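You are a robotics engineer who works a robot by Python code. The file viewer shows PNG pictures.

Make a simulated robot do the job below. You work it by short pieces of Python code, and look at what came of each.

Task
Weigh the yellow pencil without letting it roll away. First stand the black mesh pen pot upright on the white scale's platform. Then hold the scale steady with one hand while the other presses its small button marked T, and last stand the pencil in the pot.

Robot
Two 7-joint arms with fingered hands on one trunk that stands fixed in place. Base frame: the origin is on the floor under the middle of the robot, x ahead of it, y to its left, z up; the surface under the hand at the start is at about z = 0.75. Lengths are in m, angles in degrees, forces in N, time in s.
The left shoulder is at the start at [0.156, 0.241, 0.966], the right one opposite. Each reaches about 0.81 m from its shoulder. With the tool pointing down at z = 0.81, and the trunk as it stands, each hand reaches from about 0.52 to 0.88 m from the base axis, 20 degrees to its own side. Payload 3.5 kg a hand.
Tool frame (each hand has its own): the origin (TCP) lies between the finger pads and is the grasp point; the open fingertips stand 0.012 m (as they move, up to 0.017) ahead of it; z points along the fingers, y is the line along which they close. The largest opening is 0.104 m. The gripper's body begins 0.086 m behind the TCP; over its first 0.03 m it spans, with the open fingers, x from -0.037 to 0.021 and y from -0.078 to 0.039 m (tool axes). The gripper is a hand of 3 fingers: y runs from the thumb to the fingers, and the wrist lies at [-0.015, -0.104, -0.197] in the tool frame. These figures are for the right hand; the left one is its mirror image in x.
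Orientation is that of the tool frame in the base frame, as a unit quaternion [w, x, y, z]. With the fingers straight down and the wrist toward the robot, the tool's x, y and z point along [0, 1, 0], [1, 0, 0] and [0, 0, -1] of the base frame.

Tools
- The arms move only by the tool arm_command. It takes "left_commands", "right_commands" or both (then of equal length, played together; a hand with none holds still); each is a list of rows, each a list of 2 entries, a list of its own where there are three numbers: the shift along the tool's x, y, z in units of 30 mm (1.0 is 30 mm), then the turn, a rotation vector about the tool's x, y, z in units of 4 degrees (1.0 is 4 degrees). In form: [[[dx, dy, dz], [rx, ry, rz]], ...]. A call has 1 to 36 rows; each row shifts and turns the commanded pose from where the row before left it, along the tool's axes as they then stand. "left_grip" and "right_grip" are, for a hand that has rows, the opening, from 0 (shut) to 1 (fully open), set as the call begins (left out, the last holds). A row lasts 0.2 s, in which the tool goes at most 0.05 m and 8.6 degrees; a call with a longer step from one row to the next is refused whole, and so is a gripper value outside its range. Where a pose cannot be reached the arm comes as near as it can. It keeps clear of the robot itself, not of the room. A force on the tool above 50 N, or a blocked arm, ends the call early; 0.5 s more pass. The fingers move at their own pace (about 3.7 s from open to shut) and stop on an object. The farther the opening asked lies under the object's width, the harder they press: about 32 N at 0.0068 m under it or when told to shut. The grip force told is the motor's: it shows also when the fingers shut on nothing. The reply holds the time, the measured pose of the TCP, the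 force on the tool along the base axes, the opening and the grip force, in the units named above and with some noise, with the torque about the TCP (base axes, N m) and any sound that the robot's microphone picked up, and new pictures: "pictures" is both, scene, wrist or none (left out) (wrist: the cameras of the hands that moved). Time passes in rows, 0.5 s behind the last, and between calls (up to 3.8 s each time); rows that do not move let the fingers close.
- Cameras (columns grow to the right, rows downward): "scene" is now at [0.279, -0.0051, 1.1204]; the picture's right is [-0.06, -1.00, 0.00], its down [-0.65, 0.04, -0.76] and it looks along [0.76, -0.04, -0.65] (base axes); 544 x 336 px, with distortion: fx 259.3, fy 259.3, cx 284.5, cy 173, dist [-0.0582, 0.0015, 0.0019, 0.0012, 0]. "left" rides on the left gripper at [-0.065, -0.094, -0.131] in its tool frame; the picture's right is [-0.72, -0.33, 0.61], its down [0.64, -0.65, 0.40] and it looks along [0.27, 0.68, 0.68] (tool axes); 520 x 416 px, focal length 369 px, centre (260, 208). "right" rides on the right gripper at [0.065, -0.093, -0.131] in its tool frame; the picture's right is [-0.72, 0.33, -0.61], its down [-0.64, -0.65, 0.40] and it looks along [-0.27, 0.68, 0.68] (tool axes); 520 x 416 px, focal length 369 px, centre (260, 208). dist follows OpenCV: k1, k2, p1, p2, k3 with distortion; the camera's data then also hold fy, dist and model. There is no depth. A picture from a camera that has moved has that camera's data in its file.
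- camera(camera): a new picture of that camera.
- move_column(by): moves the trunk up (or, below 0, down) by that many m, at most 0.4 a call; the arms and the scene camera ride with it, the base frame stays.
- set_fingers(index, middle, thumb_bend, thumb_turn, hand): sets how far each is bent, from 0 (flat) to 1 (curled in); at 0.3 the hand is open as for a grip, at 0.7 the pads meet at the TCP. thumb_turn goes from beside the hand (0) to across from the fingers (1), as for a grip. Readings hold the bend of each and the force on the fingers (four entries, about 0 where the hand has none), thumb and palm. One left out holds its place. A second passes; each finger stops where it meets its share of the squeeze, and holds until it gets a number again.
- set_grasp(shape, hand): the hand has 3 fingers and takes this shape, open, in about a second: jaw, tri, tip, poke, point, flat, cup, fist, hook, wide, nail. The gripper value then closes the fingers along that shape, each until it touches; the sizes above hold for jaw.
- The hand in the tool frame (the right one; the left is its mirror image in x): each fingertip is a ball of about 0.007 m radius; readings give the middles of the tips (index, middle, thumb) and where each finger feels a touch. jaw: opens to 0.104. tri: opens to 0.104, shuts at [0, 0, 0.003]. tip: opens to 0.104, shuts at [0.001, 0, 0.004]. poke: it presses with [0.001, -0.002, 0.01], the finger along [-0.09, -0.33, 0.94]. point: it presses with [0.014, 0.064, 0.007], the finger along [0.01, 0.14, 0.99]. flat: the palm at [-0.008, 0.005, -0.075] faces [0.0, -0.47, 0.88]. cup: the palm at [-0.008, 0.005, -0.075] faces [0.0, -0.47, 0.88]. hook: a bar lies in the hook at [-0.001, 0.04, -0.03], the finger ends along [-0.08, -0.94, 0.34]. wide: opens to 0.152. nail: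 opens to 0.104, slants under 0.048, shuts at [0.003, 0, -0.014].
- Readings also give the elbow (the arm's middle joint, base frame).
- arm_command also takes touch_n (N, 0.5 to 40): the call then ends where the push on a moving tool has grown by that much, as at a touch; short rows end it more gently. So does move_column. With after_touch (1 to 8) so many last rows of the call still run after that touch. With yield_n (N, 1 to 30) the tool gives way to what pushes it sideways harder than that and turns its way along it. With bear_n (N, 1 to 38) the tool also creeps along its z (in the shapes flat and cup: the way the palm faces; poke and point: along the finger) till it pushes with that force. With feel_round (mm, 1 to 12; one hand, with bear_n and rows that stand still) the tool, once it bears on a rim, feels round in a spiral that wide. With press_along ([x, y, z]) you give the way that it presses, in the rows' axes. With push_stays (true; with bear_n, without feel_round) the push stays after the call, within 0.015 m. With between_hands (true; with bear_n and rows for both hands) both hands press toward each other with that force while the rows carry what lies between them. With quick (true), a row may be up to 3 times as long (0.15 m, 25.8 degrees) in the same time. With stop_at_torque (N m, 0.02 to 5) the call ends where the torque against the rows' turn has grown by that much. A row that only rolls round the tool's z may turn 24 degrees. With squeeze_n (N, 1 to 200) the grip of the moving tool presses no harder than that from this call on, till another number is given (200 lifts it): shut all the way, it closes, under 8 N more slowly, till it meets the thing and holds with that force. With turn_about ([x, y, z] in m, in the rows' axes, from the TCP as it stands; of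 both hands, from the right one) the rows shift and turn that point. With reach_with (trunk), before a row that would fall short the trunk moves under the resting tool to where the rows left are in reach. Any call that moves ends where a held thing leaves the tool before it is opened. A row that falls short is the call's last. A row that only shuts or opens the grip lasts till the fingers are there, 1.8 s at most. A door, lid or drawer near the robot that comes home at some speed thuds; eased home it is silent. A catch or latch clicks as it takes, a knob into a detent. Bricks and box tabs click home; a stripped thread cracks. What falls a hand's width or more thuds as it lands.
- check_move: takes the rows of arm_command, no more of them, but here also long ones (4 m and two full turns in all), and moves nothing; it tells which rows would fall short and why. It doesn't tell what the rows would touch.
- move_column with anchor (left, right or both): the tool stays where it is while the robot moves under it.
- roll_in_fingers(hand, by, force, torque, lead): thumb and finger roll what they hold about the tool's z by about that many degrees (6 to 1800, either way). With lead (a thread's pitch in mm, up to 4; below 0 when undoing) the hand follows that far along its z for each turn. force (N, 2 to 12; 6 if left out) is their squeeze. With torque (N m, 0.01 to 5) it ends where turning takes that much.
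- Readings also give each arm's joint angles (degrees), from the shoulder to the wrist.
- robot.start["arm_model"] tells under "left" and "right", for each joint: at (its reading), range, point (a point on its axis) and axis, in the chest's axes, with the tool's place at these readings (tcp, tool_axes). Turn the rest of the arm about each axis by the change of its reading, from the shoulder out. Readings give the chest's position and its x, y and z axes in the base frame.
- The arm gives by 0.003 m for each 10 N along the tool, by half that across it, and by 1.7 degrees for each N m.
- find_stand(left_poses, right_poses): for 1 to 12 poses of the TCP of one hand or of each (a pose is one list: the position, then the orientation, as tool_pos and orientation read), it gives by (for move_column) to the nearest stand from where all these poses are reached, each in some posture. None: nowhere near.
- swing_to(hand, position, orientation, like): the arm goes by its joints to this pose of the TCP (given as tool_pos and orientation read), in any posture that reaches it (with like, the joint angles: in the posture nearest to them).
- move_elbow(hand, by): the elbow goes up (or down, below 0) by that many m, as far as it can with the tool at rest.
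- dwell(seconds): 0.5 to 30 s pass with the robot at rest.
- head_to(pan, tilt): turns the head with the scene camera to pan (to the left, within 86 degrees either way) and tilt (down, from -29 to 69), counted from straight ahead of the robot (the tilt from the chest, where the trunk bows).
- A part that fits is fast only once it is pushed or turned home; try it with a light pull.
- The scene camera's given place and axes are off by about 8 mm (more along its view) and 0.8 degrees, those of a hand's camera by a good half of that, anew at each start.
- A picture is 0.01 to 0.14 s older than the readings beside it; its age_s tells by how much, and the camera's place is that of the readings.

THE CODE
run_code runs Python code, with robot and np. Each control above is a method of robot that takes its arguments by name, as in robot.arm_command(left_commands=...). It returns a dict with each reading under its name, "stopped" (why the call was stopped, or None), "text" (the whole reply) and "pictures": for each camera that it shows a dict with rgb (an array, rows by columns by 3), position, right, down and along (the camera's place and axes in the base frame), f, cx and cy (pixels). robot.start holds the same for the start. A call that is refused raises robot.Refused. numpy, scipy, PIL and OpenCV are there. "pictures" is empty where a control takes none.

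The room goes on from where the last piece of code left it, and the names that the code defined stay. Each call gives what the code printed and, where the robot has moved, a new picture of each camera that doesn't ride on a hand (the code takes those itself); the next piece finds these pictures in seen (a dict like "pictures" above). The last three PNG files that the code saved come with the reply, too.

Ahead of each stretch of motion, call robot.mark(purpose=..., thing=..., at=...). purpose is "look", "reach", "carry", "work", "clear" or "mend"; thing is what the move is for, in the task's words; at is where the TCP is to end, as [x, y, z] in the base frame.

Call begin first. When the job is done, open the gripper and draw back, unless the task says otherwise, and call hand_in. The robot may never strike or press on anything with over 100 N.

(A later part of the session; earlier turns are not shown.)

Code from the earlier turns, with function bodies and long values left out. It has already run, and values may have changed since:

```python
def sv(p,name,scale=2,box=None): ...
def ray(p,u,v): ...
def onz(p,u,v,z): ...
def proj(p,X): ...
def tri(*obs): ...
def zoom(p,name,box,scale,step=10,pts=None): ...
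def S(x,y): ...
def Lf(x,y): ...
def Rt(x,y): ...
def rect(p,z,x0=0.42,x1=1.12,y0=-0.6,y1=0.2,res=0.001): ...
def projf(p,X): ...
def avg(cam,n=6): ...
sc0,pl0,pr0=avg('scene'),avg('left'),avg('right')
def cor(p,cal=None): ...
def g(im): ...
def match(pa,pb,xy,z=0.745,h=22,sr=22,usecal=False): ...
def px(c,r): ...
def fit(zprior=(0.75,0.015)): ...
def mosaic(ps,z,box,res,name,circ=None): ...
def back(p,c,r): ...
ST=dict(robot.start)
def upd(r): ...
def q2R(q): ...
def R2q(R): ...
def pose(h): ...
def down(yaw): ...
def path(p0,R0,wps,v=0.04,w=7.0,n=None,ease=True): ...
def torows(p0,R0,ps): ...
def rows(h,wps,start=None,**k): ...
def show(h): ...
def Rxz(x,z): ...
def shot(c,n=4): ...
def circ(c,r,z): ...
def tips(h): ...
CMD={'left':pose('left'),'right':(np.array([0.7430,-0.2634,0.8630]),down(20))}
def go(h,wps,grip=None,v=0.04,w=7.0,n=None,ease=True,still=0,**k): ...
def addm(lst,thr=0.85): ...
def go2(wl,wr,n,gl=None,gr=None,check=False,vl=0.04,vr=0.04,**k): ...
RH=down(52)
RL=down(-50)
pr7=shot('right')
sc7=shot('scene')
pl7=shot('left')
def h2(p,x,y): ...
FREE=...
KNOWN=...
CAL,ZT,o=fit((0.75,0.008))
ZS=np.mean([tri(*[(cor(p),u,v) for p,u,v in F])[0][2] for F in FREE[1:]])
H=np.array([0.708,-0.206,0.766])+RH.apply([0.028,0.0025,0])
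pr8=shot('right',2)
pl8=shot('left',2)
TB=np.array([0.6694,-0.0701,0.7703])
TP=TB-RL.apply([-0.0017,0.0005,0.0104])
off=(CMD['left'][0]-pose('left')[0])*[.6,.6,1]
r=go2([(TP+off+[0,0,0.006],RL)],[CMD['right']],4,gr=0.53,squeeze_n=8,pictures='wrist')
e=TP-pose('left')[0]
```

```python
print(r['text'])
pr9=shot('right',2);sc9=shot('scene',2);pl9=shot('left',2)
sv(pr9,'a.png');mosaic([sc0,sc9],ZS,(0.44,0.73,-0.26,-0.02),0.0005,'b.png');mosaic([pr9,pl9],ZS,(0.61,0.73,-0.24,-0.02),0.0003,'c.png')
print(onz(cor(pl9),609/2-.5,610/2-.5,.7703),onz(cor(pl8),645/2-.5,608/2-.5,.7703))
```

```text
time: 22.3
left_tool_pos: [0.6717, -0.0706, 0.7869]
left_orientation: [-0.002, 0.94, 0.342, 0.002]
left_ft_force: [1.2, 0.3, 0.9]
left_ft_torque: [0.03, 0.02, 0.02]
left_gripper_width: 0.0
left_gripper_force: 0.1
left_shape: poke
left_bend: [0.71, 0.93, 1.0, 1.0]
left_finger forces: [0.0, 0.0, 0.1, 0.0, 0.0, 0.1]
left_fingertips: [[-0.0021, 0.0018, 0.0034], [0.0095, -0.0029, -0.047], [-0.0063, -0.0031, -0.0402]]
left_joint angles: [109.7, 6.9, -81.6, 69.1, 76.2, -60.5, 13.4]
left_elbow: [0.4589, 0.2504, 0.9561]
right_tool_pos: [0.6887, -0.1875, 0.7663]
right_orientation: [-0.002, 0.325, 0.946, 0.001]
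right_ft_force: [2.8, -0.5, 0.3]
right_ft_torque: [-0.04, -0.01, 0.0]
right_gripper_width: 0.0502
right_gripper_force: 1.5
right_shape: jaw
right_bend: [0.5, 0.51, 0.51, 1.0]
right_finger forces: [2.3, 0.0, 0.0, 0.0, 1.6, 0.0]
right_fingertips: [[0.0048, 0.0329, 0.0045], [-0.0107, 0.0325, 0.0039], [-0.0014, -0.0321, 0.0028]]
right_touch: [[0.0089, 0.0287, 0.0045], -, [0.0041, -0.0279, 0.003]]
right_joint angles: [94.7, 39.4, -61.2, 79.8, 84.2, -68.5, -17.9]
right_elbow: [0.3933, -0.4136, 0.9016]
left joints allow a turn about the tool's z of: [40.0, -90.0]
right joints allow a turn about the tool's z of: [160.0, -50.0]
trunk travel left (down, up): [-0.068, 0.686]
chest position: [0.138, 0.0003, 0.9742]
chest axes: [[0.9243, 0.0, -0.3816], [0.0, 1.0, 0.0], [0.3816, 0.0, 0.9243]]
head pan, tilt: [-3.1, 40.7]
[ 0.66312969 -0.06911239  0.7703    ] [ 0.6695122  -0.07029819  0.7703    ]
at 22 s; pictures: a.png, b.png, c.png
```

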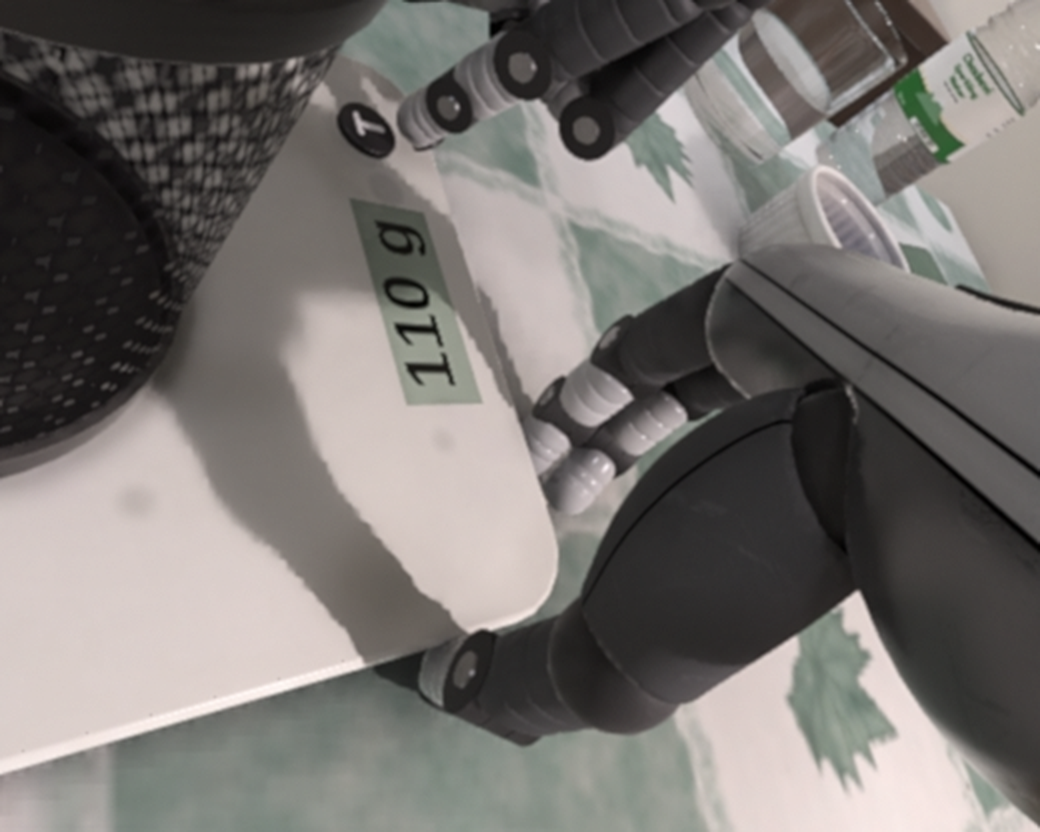

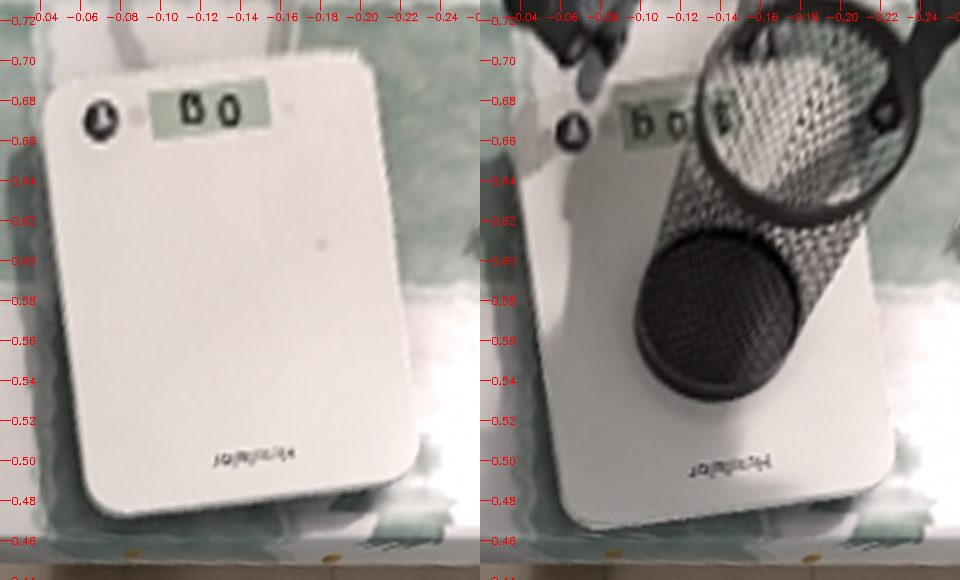

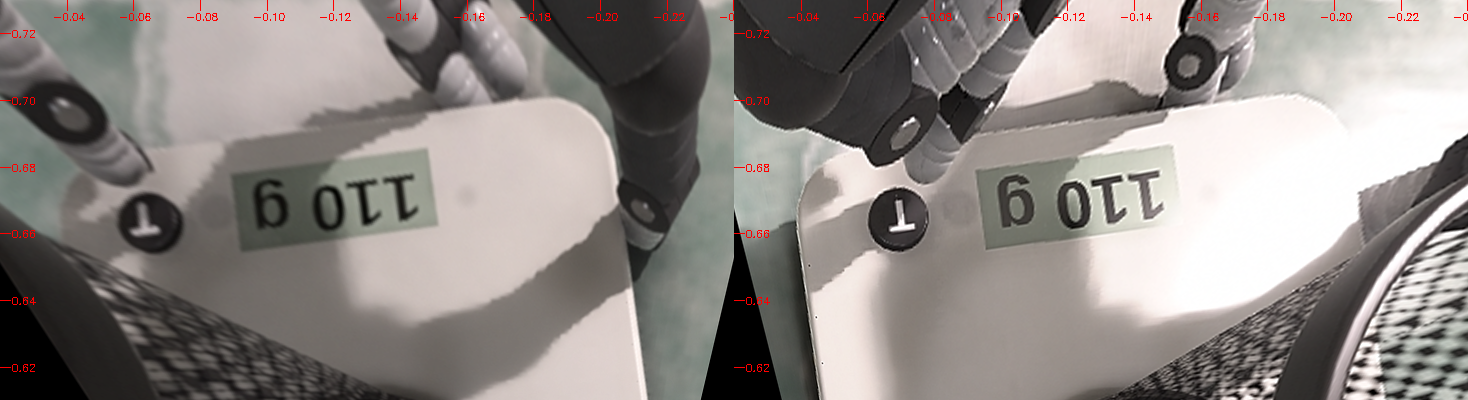

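```python
d=onz(cor(pr9),367/2-.5,129/2-.5,.7703)-onz(cor(pr8),389/2-.5,149/2-.5,.7703);print(d)
TB=np.array([0.6694,-0.0701,0.7703])+d;TP=TB-RL.apply([-0.0017,0.0005,0.0104]);print(TP,CMD['left'][0])
robot.mark(purpose='reach',thing='small button marked T',at=TP.tolist())
r=go('left',[(TP+[-0.0004,0,0.0045],RL)],n=2,ease=False,still=1,pictures='wrist')
print(r['text'])
pr10=shot('right',2);pl10=shot('left',2)
sv(pr10,'a.png');sv(pl10,'b.png')
```

```text
[-0.00707701  0.00530976  0.        ]
[ 0.66330387 -0.06331448  0.7807    ] [ 0.66999185 -0.07023782  0.7871    ]
time: 23.4
left_tool_pos: [0.6652, -0.0634, 0.7861]
left_orientation: [-0.002, 0.94, 0.342, 0.002]
left_ft_force: [0.4, 0.1, 0.8]
left_ft_torque: [-0.01, 0.02, 0.0]
left_gripper_width: 0.0
left_gripper_force: 0.0
left_shape: poke
left_bend: [0.71, 0.93, 1.0, 1.0]
left_finger forces: [0.0, 0.1, 0.1, 0.0, 0.0, 0.0]
left_fingertips: [[-0.0021, 0.0018, 0.0034], [0.0095, -0.0029, -0.047], [-0.0063, -0.0031, -0.0402]]
left_joint angles: [109.3, 9.1, -81.7, 72.9, 75.4, -60.7, 15.2]
left_elbow: [0.4574, 0.2598, 0.9557]
right_tool_pos: [0.6883, -0.1874, 0.7661]
right_orientation: [-0.001, 0.327, 0.945, 0.001]
right_ft_force: [3.2, -1.0, -0.4]
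right_ft_torque: [-0.01, -0.02, -0.02]
right_gripper_width: 0.0523
right_gripper_force: 0.4
right_shape: jaw
right_bend: [0.49, 0.5, 0.5, 1.0]
right_finger forces: [2.3, 0.0, 0.0, 0.1, 0.7, 0.0]
right_fingertips: [[0.0062, 0.0339, 0.0036], [-0.0111, 0.0325, 0.0037], [0.0003, -0.0332, 0.0031]]
right_touch: [[0.0091, 0.0297, 0.0042], -, [0.0054, -0.0294, 0.003]]
right_joint angles: [94.6, 39.5, -61.2, 79.9, 84.2, -68.5, -17.7]
right_elbow: [0.3933, -0.4136, 0.9016]
left joints allow a turn about the tool's z of: [50.0, -100.0]
trunk travel left (down, up): [-0.068, 0.686]
chest position: [0.138, 0.0003, 0.9742]
chest axes: [[0.9243, 0.0, -0.3816], [0.0, 1.0, 0.0001], [0.3816, 0.0, 0.9243]]
head pan, tilt: [-3.1, 40.7]
at 23 s; pictures: scene, a.png, b.png
```

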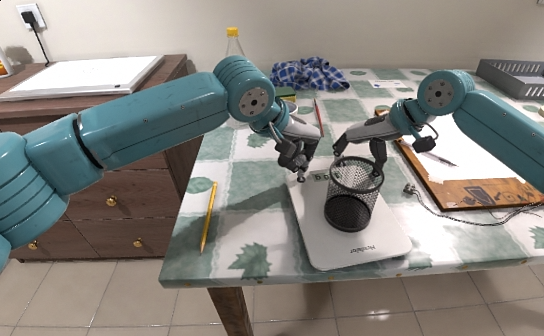

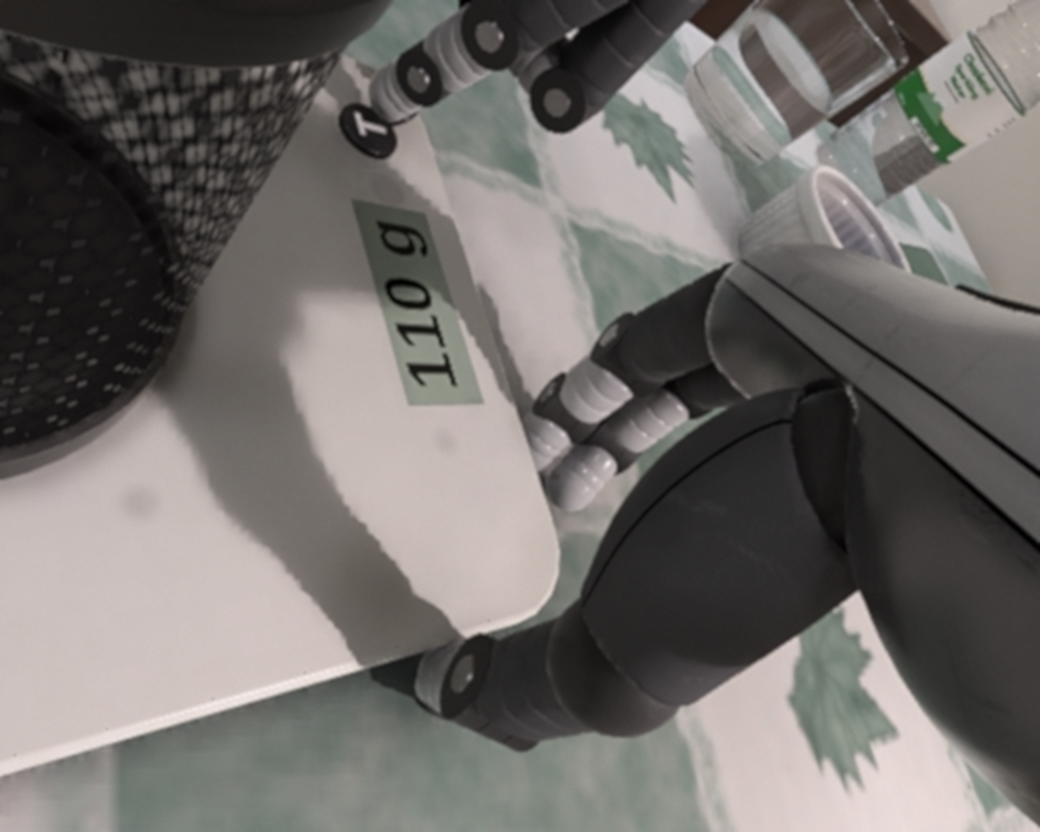

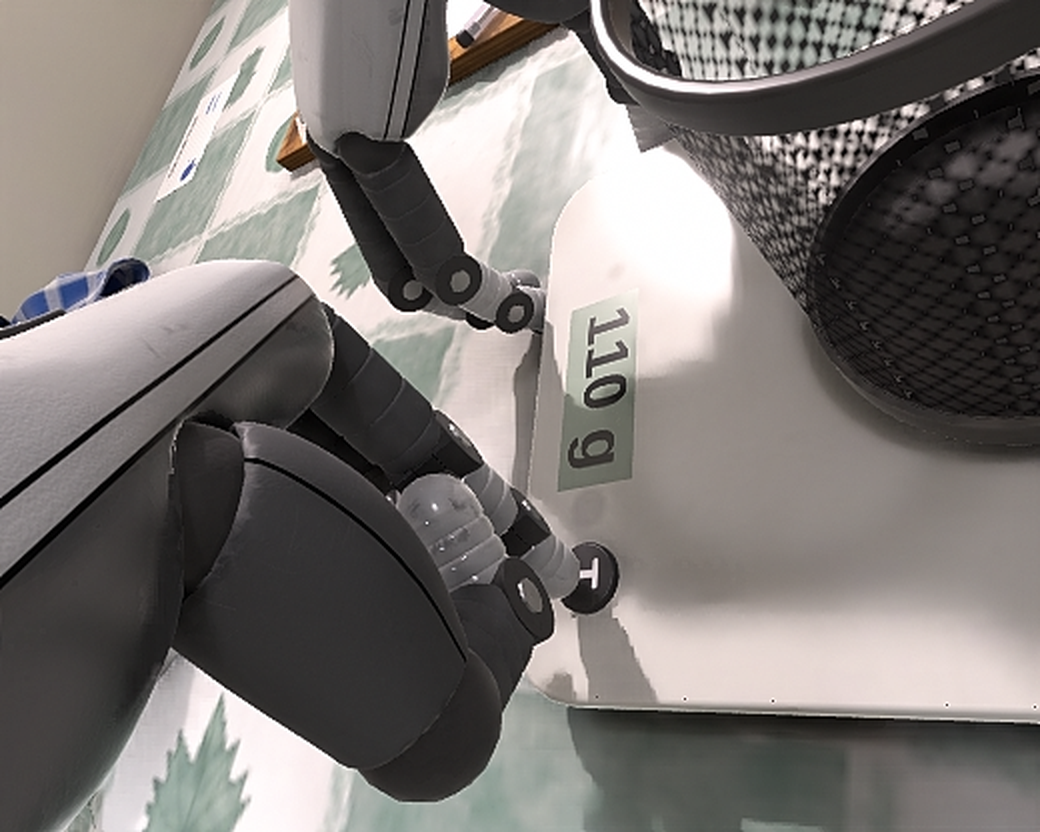

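```python
robot.mark(purpose='mend',thing='white scale (hold it steady)',at=ST['right_tool_pos'])
r=go('right',[],grip=0.45,still=1,squeeze_n=4.5,pictures='wrist')
show('right');print(ST.get('right_mean force'),ST['left_tool_pos'])
pr11=shot('right',2);pl11=shot('left',2)
sv(pr11,'a.png');mosaic([pr11,pl11],.7703,(0.63,0.71,-0.16,-0.03),0.0002,'c.png',[(*tips('left')[0][:2],.007)])
```

```text
right tool_pos [0.6883, -0.1876, 0.7661]
right orientation [-0.001, 0.327, 0.945, 0.001]
right ft_force [3.0, -1.3, 1.0]
right ft_torque [0.0, 0.0, -0.08]
right gripper_width 0.0495
right gripper_force 4.7
right finger forces [3.9, 0.0, 0.0, 0.0, 2.6, 0.0]
right fingertips [[0.0051, 0.0332, 0.0034], [-0.0113, 0.0309, 0.0046], [-0.0005, -0.0322, 0.0033]]
right joint angles [94.6, 39.5, -61.2, 79.9, 84.2, -68.5, -17.7]
right elbow [0.3933, -0.4136, 0.9016]
stopped None t 24.0 chest [0.138, 0.0002, 0.9742]
[2.84, -1.01, 0.3] [0.6652, -0.0634, 0.7859]
at 24 s; pictures: scene, a.png, c.png
```

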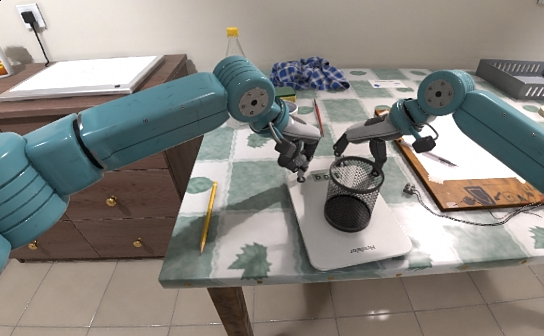

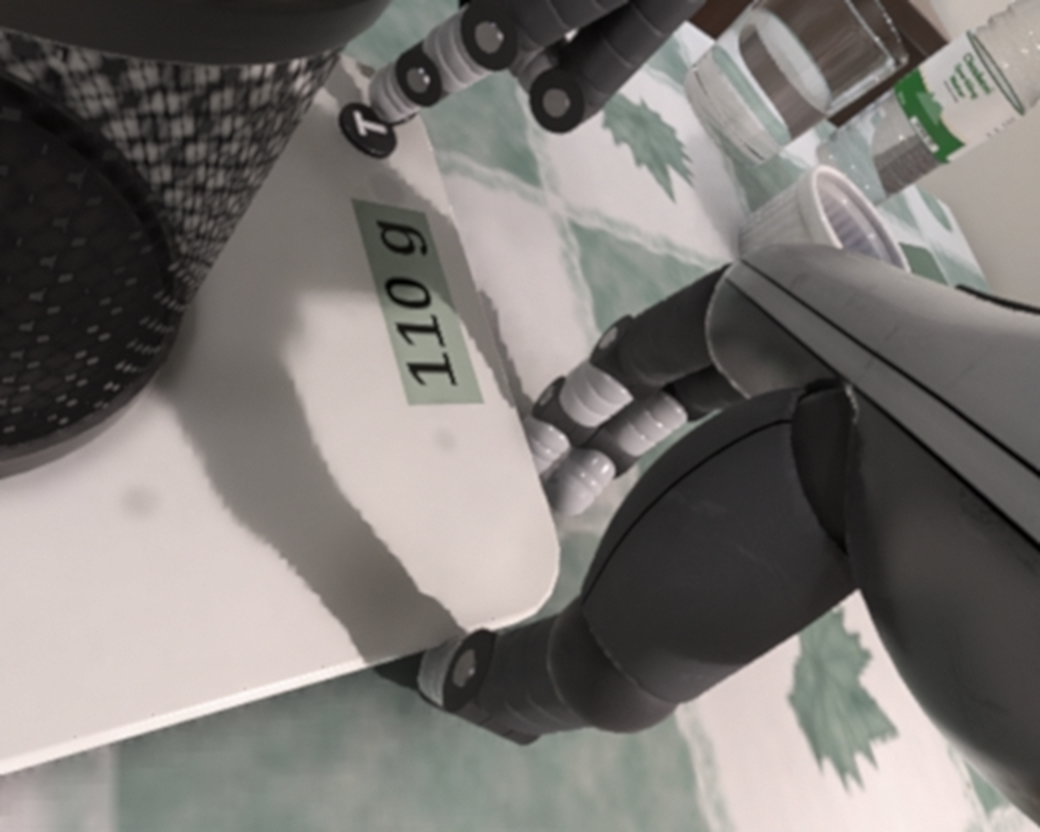

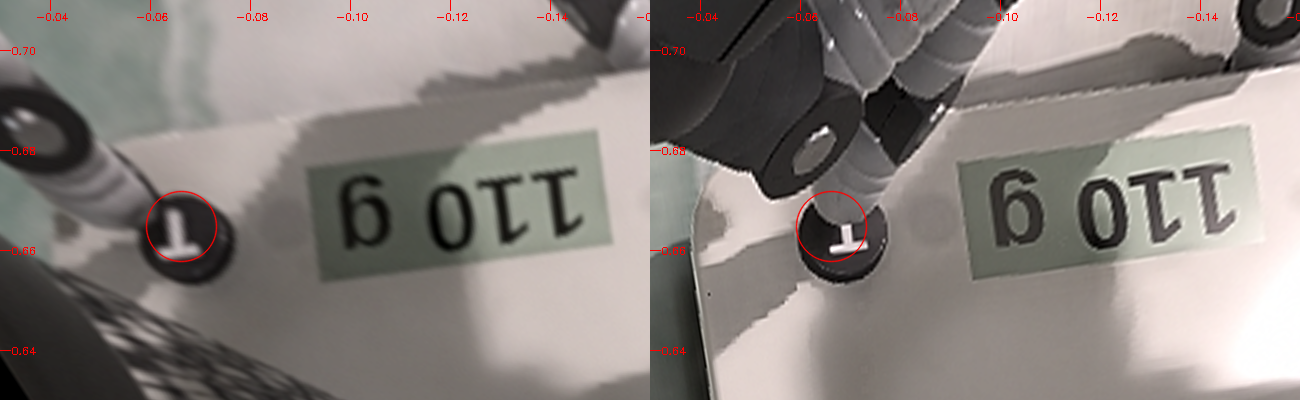

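```python
p0=CMD['left'][0]
robot.mark(purpose='work',thing='small button marked T',at=[0.6635,-0.0648,0.779])
rw=torows(*CMD['left'],path(*CMD['left'],[(p0+[-.0015,-.0015,-0.0025],RL),(p0+[-.0015,-.0015,-0.012],RL)],n=10,ease=False))
rw+=[[[0,0,0],[0,0,0]],[[0,0,-.25],[0,0,0]],[[0,0,-.4],[0,0,0]]]
r=upd(robot.arm_command(left_commands=rw,touch_n=5,after_touch=3,pictures='both'));CMD['left']=(pose('left')[0],RL)
print(r['text'])
sv(r['pictures']['left'],'b.png');sv(shot('right',1),'c.png')
```

```text
time: 27.4
left_tool_pos: [0.6628, -0.0644, 0.7984]
left_orientation: [-0.001, 0.94, 0.342, 0.002]
left_ft_force: [0.6, 1.2, 0.0]
left_ft_torque: [0.01, 0.03, 0.01]
left_gripper_width: 0.0
left_gripper_force: 0.0
left_shape: poke
left_bend: [0.71, 0.93, 1.0, 1.0]
left_finger forces: [0.0, 0.1, 0.1, 0.0, 0.0, 0.0]
left_fingertips: [[-0.0021, 0.0018, 0.0034], [0.0095, -0.0029, -0.047], [-0.0063, -0.0031, -0.0402]]
left_joint angles: [110.2, 8.9, -80.6, 73.2, 75.6, -62.3, 15.5]
left_elbow: [0.4589, 0.2594, 0.9594]
right_tool_pos: [0.6888, -0.188, 0.7659]
right_orientation: [-0.001, 0.325, 0.946, 0.0]
right_ft_force: [2.7, -0.8, 0.3]
right_ft_torque: [-0.05, 0.01, -0.07]
right_gripper_width: 0.0471
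right_gripper_force: 3.3
right_shape: jaw
right_bend: [0.51, 0.53, 0.52, 1.0]
right_finger forces: [3.7, 0.0, 0.0, 0.0, 2.6, 0.0]
right_fingertips: [[0.0052, 0.0322, 0.004], [-0.0107, 0.0295, 0.0038], [-0.0012, -0.0319, 0.0032]]
right_touch: [[0.009, 0.028, 0.0034], -, [0.0036, -0.0273, 0.0026]]
right_joint angles: [94.7, 39.4, -61.2, 79.7, 84.2, -68.6, -18.0]
right_elbow: [0.3933, -0.4136, 0.9016]
left joints allow a turn about the tool's z of: [50.0, -100.0]
a touch in row 10; it went on from row 11
trunk travel left (down, up): [-0.068, 0.686]
chest position: [0.138, 0.0002, 0.9742]
chest axes: [[0.9243, 0.0, -0.3816], [0.0, 1.0, 0.0001], [0.3816, -0.0001, 0.9243]]
head pan, tilt: [-3.1, 40.7]
heard: click
at 27 s; pictures: scene, b.png, c.png
```

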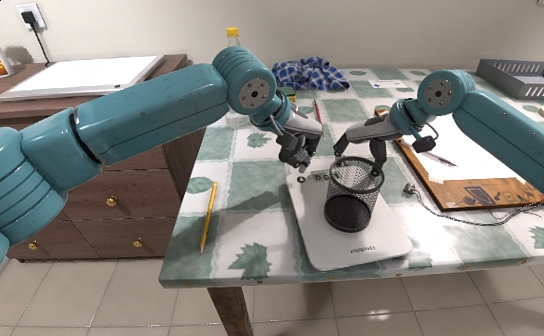

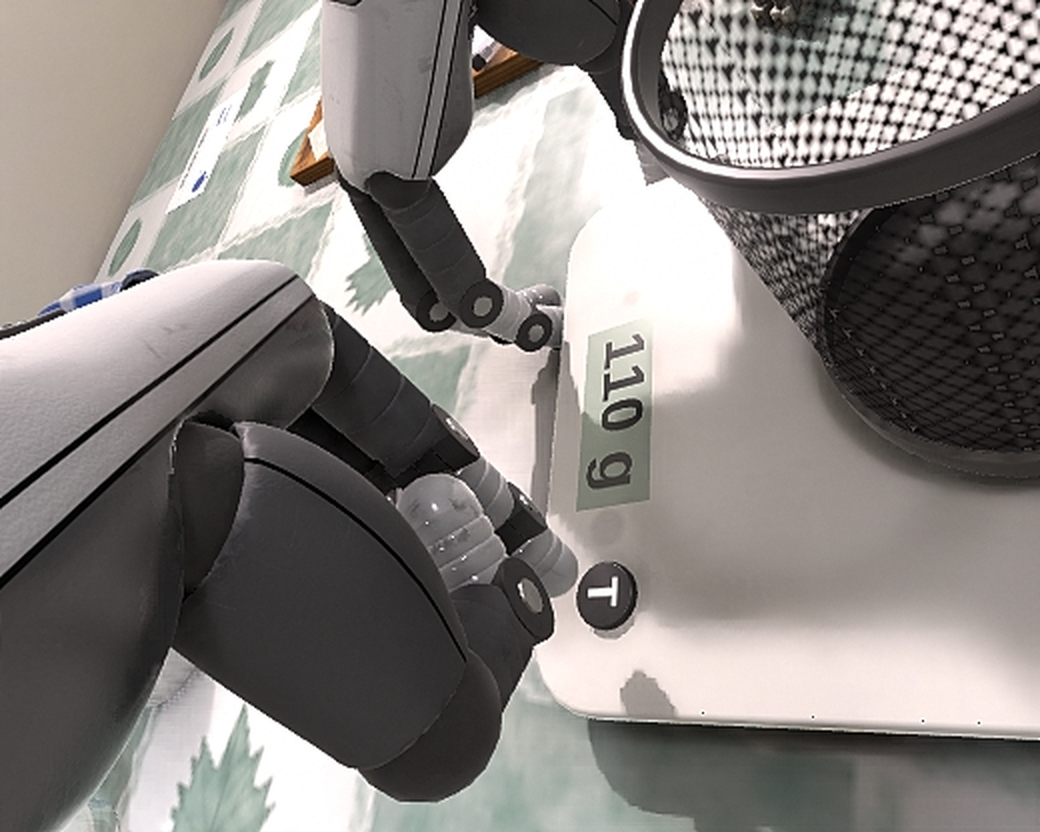

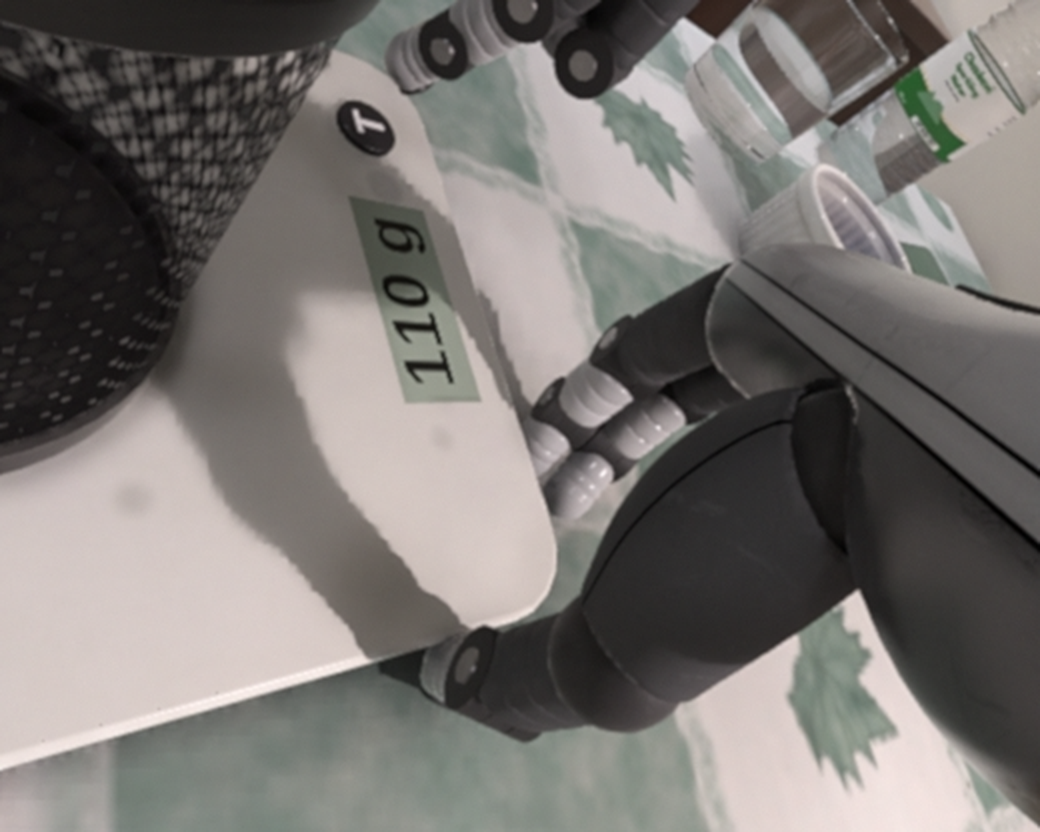

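```python
r=upd(robot.dwell(seconds=1.0));show('right');print(r['text'][-200:])
sv(shot('right',1),'c.png')
```

```text
right tool_pos [0.6889, -0.1881, 0.7658]
right orientation [-0.002, 0.327, 0.945, 0.001]
right ft_force [3.4, -0.2, -0.3]
right ft_torque [-0.01, -0.02, -0.08]
right gripper_width 0.0477
right gripper_force 3.7
right finger forces [3.8, 0.0, 0.0, 0.0, 2.3, 0.2]
right fingertips [[0.0064, 0.0318, 0.0041], [-0.0112, 0.0304, 0.0037], [-0.0012, -0.0319, 0.0032]]
right joint angles [94.7, 39.4, -61.2, 79.7, 84.2, -68.6, -17.9]
right elbow [0.3933, -0.4136, 0.9016]
stopped None t 28.4 chest [0.138, 0.0002, 0.9742]
]
trunk travel left (down, up): [-0.068, 0.686]
chest position: [0.138, 0.0002, 0.9742]
chest axes: [[0.9243, 0.0, -0.3817], [0.0, 1.0, 0.0001], [0.3817, -0.0001, 0.9243]]
head pan, tilt: [-3.1, 40.7]
at 28 s; pictures: scene, c.png
```

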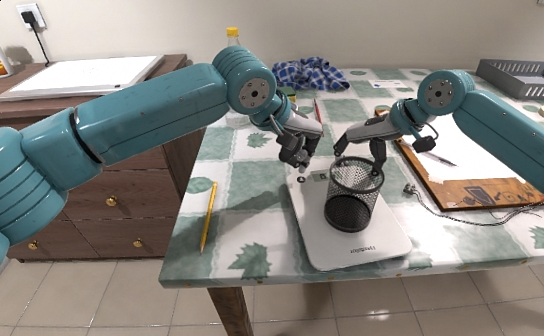

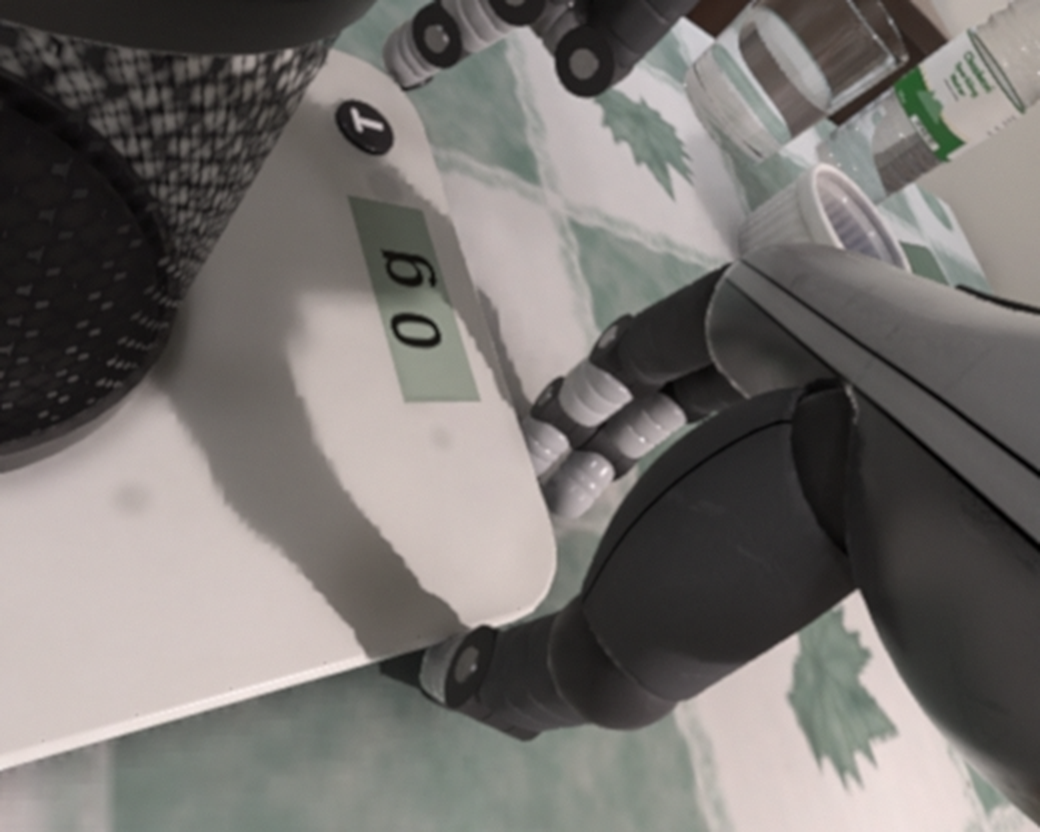

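```python
sc12=shot('scene')
for p,t,e in((sc0,(150+203/4-.5,70+738/4-.5),(150+260/4-.5,70+447/4-.5)),(pl0,(455,373),(372,259))):
    print(onz(cor(p),*t,ZT+.004),onz(cor(p),*e,ZT+.004))
robot.mark(purpose='clear',thing='white scale',at=[0.62,-0.35,0.94])
r=go('right',[],grip=0.66,still=1)
p0=CMD['right'][0]
r=go('right',[(p0+[0.008,-0.012,0.03],RH),([0.67,-0.27,0.89],down(60)),([0.62,-0.35,0.94],down(70))],grip=1.0)
show('right')
GP=np.array([0.55,0.110])
robot.mark(purpose='reach',thing='yellow pencil',at=[*GP,0.75])
r=upd(robot.set_grasp(shape='nail',hand='left'));print(ST['left_fingertips'])
r=go('left',[([0.645,-0.02,0.83],down(-58)),([0.565,0.095,0.825],down(-87)),([*GP,0.785],down(-90))],grip=0.19,n=14,pictures='both')
print(r['text'])
pl12=shot('left');sc12=shot('scene');pr12=shot('right')
sv(pl12,'a.png');sv(pr12,'b.png');mosaic([sc0,pl0,sc12,pl12],ZT+.004,(0.49,0.70,0.06,0.16),0.0003,'c.png')
```

```text
[0.51166989 0.11091424 0.75365664] [0.6838104  0.11223472 0.75365664]
[0.51149104 0.11066783 0.75365664] [0.68362076 0.11032457 0.75365664]
right tool_pos [0.62, -0.35, 0.9382]
right orientation [-0.001, 0.173, 0.985, 0.002]
right ft_force [0.7, -1.0, 0.3]
right ft_torque [0.04, 0.03, 0.01]
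right gripper_width 0.0982
right gripper_force 0.1
right finger forces [0.0, 0.0, 0.0, 0.1, 0.0, 0.0]
right fingertips [[0.0061, 0.0577, 0.0038], [-0.0116, 0.0594, 0.0038], [0.0004, -0.0593, 0.0005]]
right joint angles [112.4, 51.0, -51.0, 65.2, 104.3, -102.8, -47.9]
right elbow [0.3635, -0.4612, 0.9839]
stopped None t 31.8 chest [0.138, 0.0003, 0.9738]
[[0.0, 0.0525, 0.0037], [0.0095, -0.0029, -0.047], [-0.0002, -0.057, 0.0023]]
time: 35.9
left_tool_pos: [0.5485, 0.1118, 0.7851]
left_orientation: [0.0, 1.0, 0.0, 0.001]
left_ft_force: [-0.5, -1.1, -0.6]
left_ft_torque: [0.0, -0.03, -0.03]
left_gripper_width: 0.0196
left_gripper_force: 0.0
left_shape: nail
left_bend: [0.72, 0.93, 0.5, 1.0]
left_finger forces: [0.1, 0.0, 0.0, 0.0, 0.0, 0.1]
left_fingertips: [[-0.0027, 0.0171, -0.0122], [0.0089, -0.0043, -0.047], [-0.0024, -0.0172, -0.0153]]
left_joint angles: [99.7, 43.3, -69.8, 102.5, 103.5, -71.9, -34.3]
left_elbow: [0.391, 0.4257, 0.9226]
right_tool_pos: [0.6204, -0.3497, 0.9378]
right_orientation: [-0.001, 0.173, 0.985, 0.001]
right_ft_force: [0.3, -0.2, -0.3]
right_ft_torque: [0.01, 0.01, -0.02]
right_gripper_width: 0.0982
right_gripper_force: 0.1
right_shape: jaw
right_bend: [0.3, 0.3, 0.34, 0.97]
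right_finger forces: [0.0, 0.0, 0.1, 0.0, 0.0, 0.1]
right_fingertips: [[0.0061, 0.0577, 0.0038], [-0.0116, 0.0594, 0.0038], [0.0004, -0.0593, 0.0005]]
right_joint angles: [112.4, 50.9, -51.1, 65.1, 104.2, -102.8, -47.9]
right_elbow: [0.3652, -0.4582, 0.983]
left joints allow a turn about the tool's z of: [140.0, -210.0]
trunk travel left (down, up): [-0.068, 0.686]
chest position: [0.1379, 0.0003, 0.9743]
chest axes: [[0.9244, 0.0, -0.3814], [0.0, 1.0, 0.0], [0.3814, 0.0, 0.9244]]
head pan, tilt: [-3.1, 40.7]
at 36 s; pictures: scene, a.png, b.png, c.png
```

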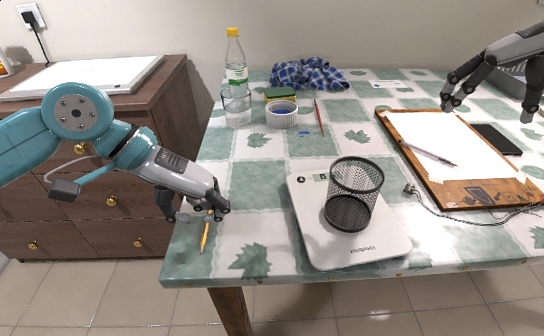

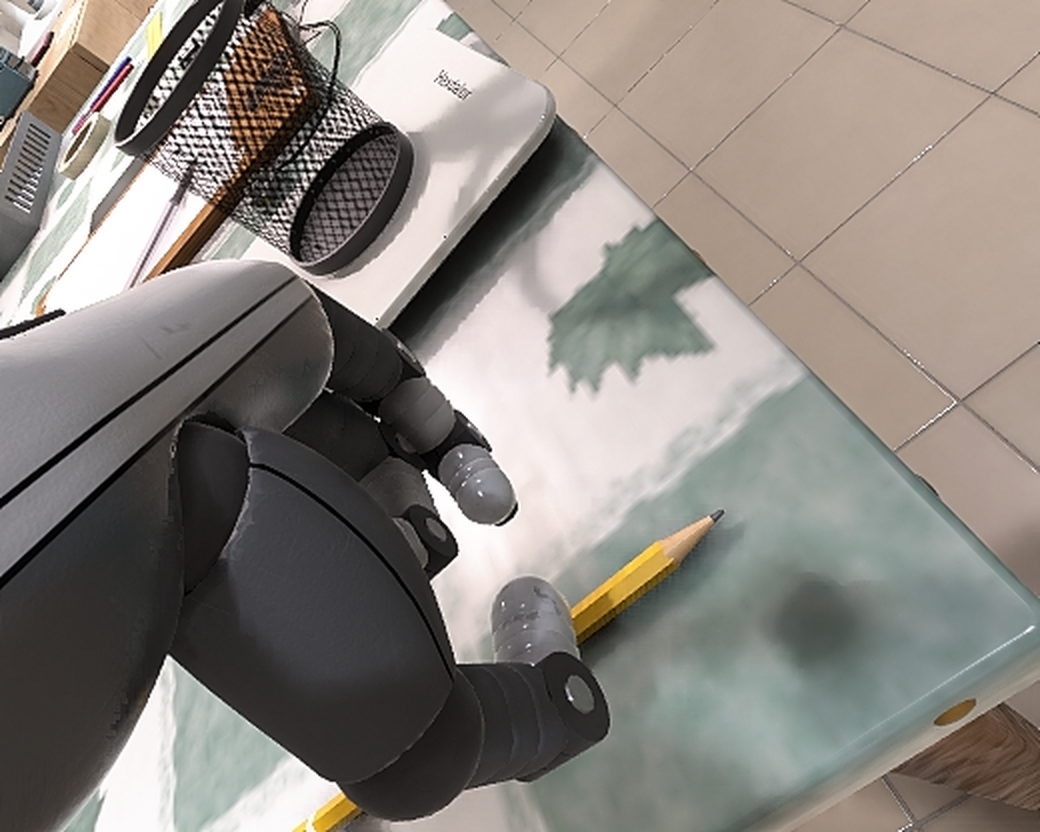

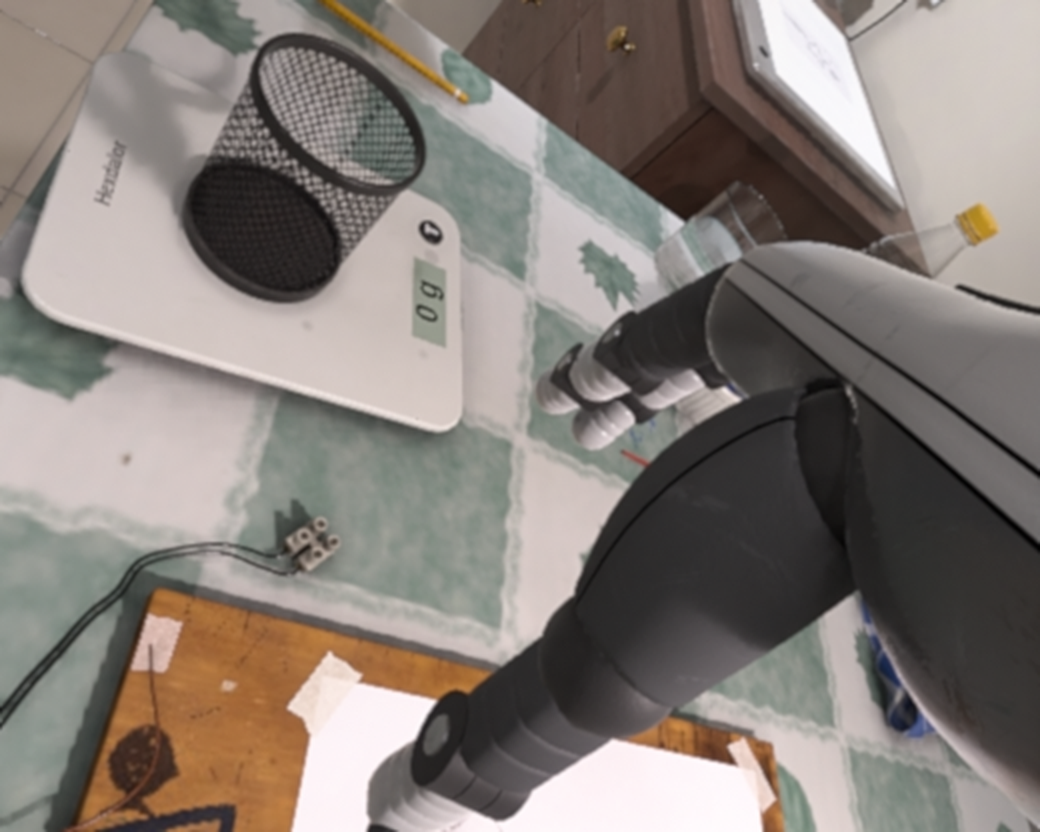

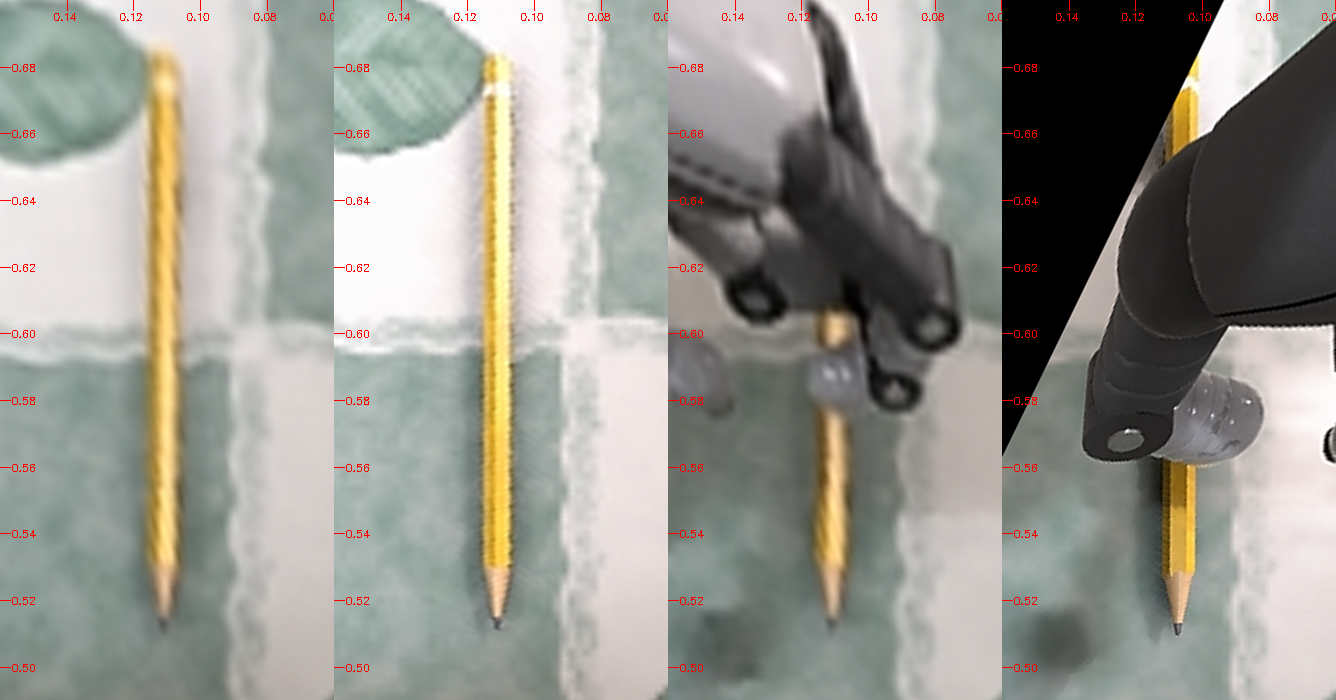

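```python
print(r['pictures']['left']['position'],pl12['position'])
mosaic([r['pictures']['left'],pl12,pl0,sc0],ZT,(0.44,0.58,-0.01,0.18),0.0005,'c.png')
zoom(pl12,'a.png',(190,190,390,400),5,20,projf(cor(pl12),tips('left')))
zoom(sc12,'b.png',(150,170,250,270),10,10,projf(cor(sc12),tips('left')))
for pa in(r['pictures']['left'],pl12):
  for c in[(0.5,0.04),(0.51,0.03)]:
    m=match(pa,sc0,c,z=ZT,usecal=True,sr=12);print(m and m[1:])
for c in[(0.757,-0.172),(0.84,0.025),(0.757,0.087),(0.6,-0.3)]:
    m=match(pr12,sc12,c,z=ZT,usecal=True,sr=12);print(m and m[1:])
```

```text
[0.483  0.205  0.9171] [0.483  0.205  0.9171]
(0.9157482385635376, (np.float64(0.0016), np.float64(0.0033)))
(0.9310784339904785, (np.float64(0.0019), np.float64(0.0037)))
(0.9156465530395508, (np.float64(0.0016), np.float64(0.0033)))
(0.9314465522766113, (np.float64(0.0019), np.float64(0.0037)))
None
(0.9034163355827332, (np.float64(0.0037), np.float64(0.0013)))
(0.982150137424469, (np.float64(0.003), np.float64(0.0016)))
(0.6813970804214478, (np.float64(0.0006), np.float64(-0.0019)))
at 36 s; pictures: c.png, a.png, b.png
```

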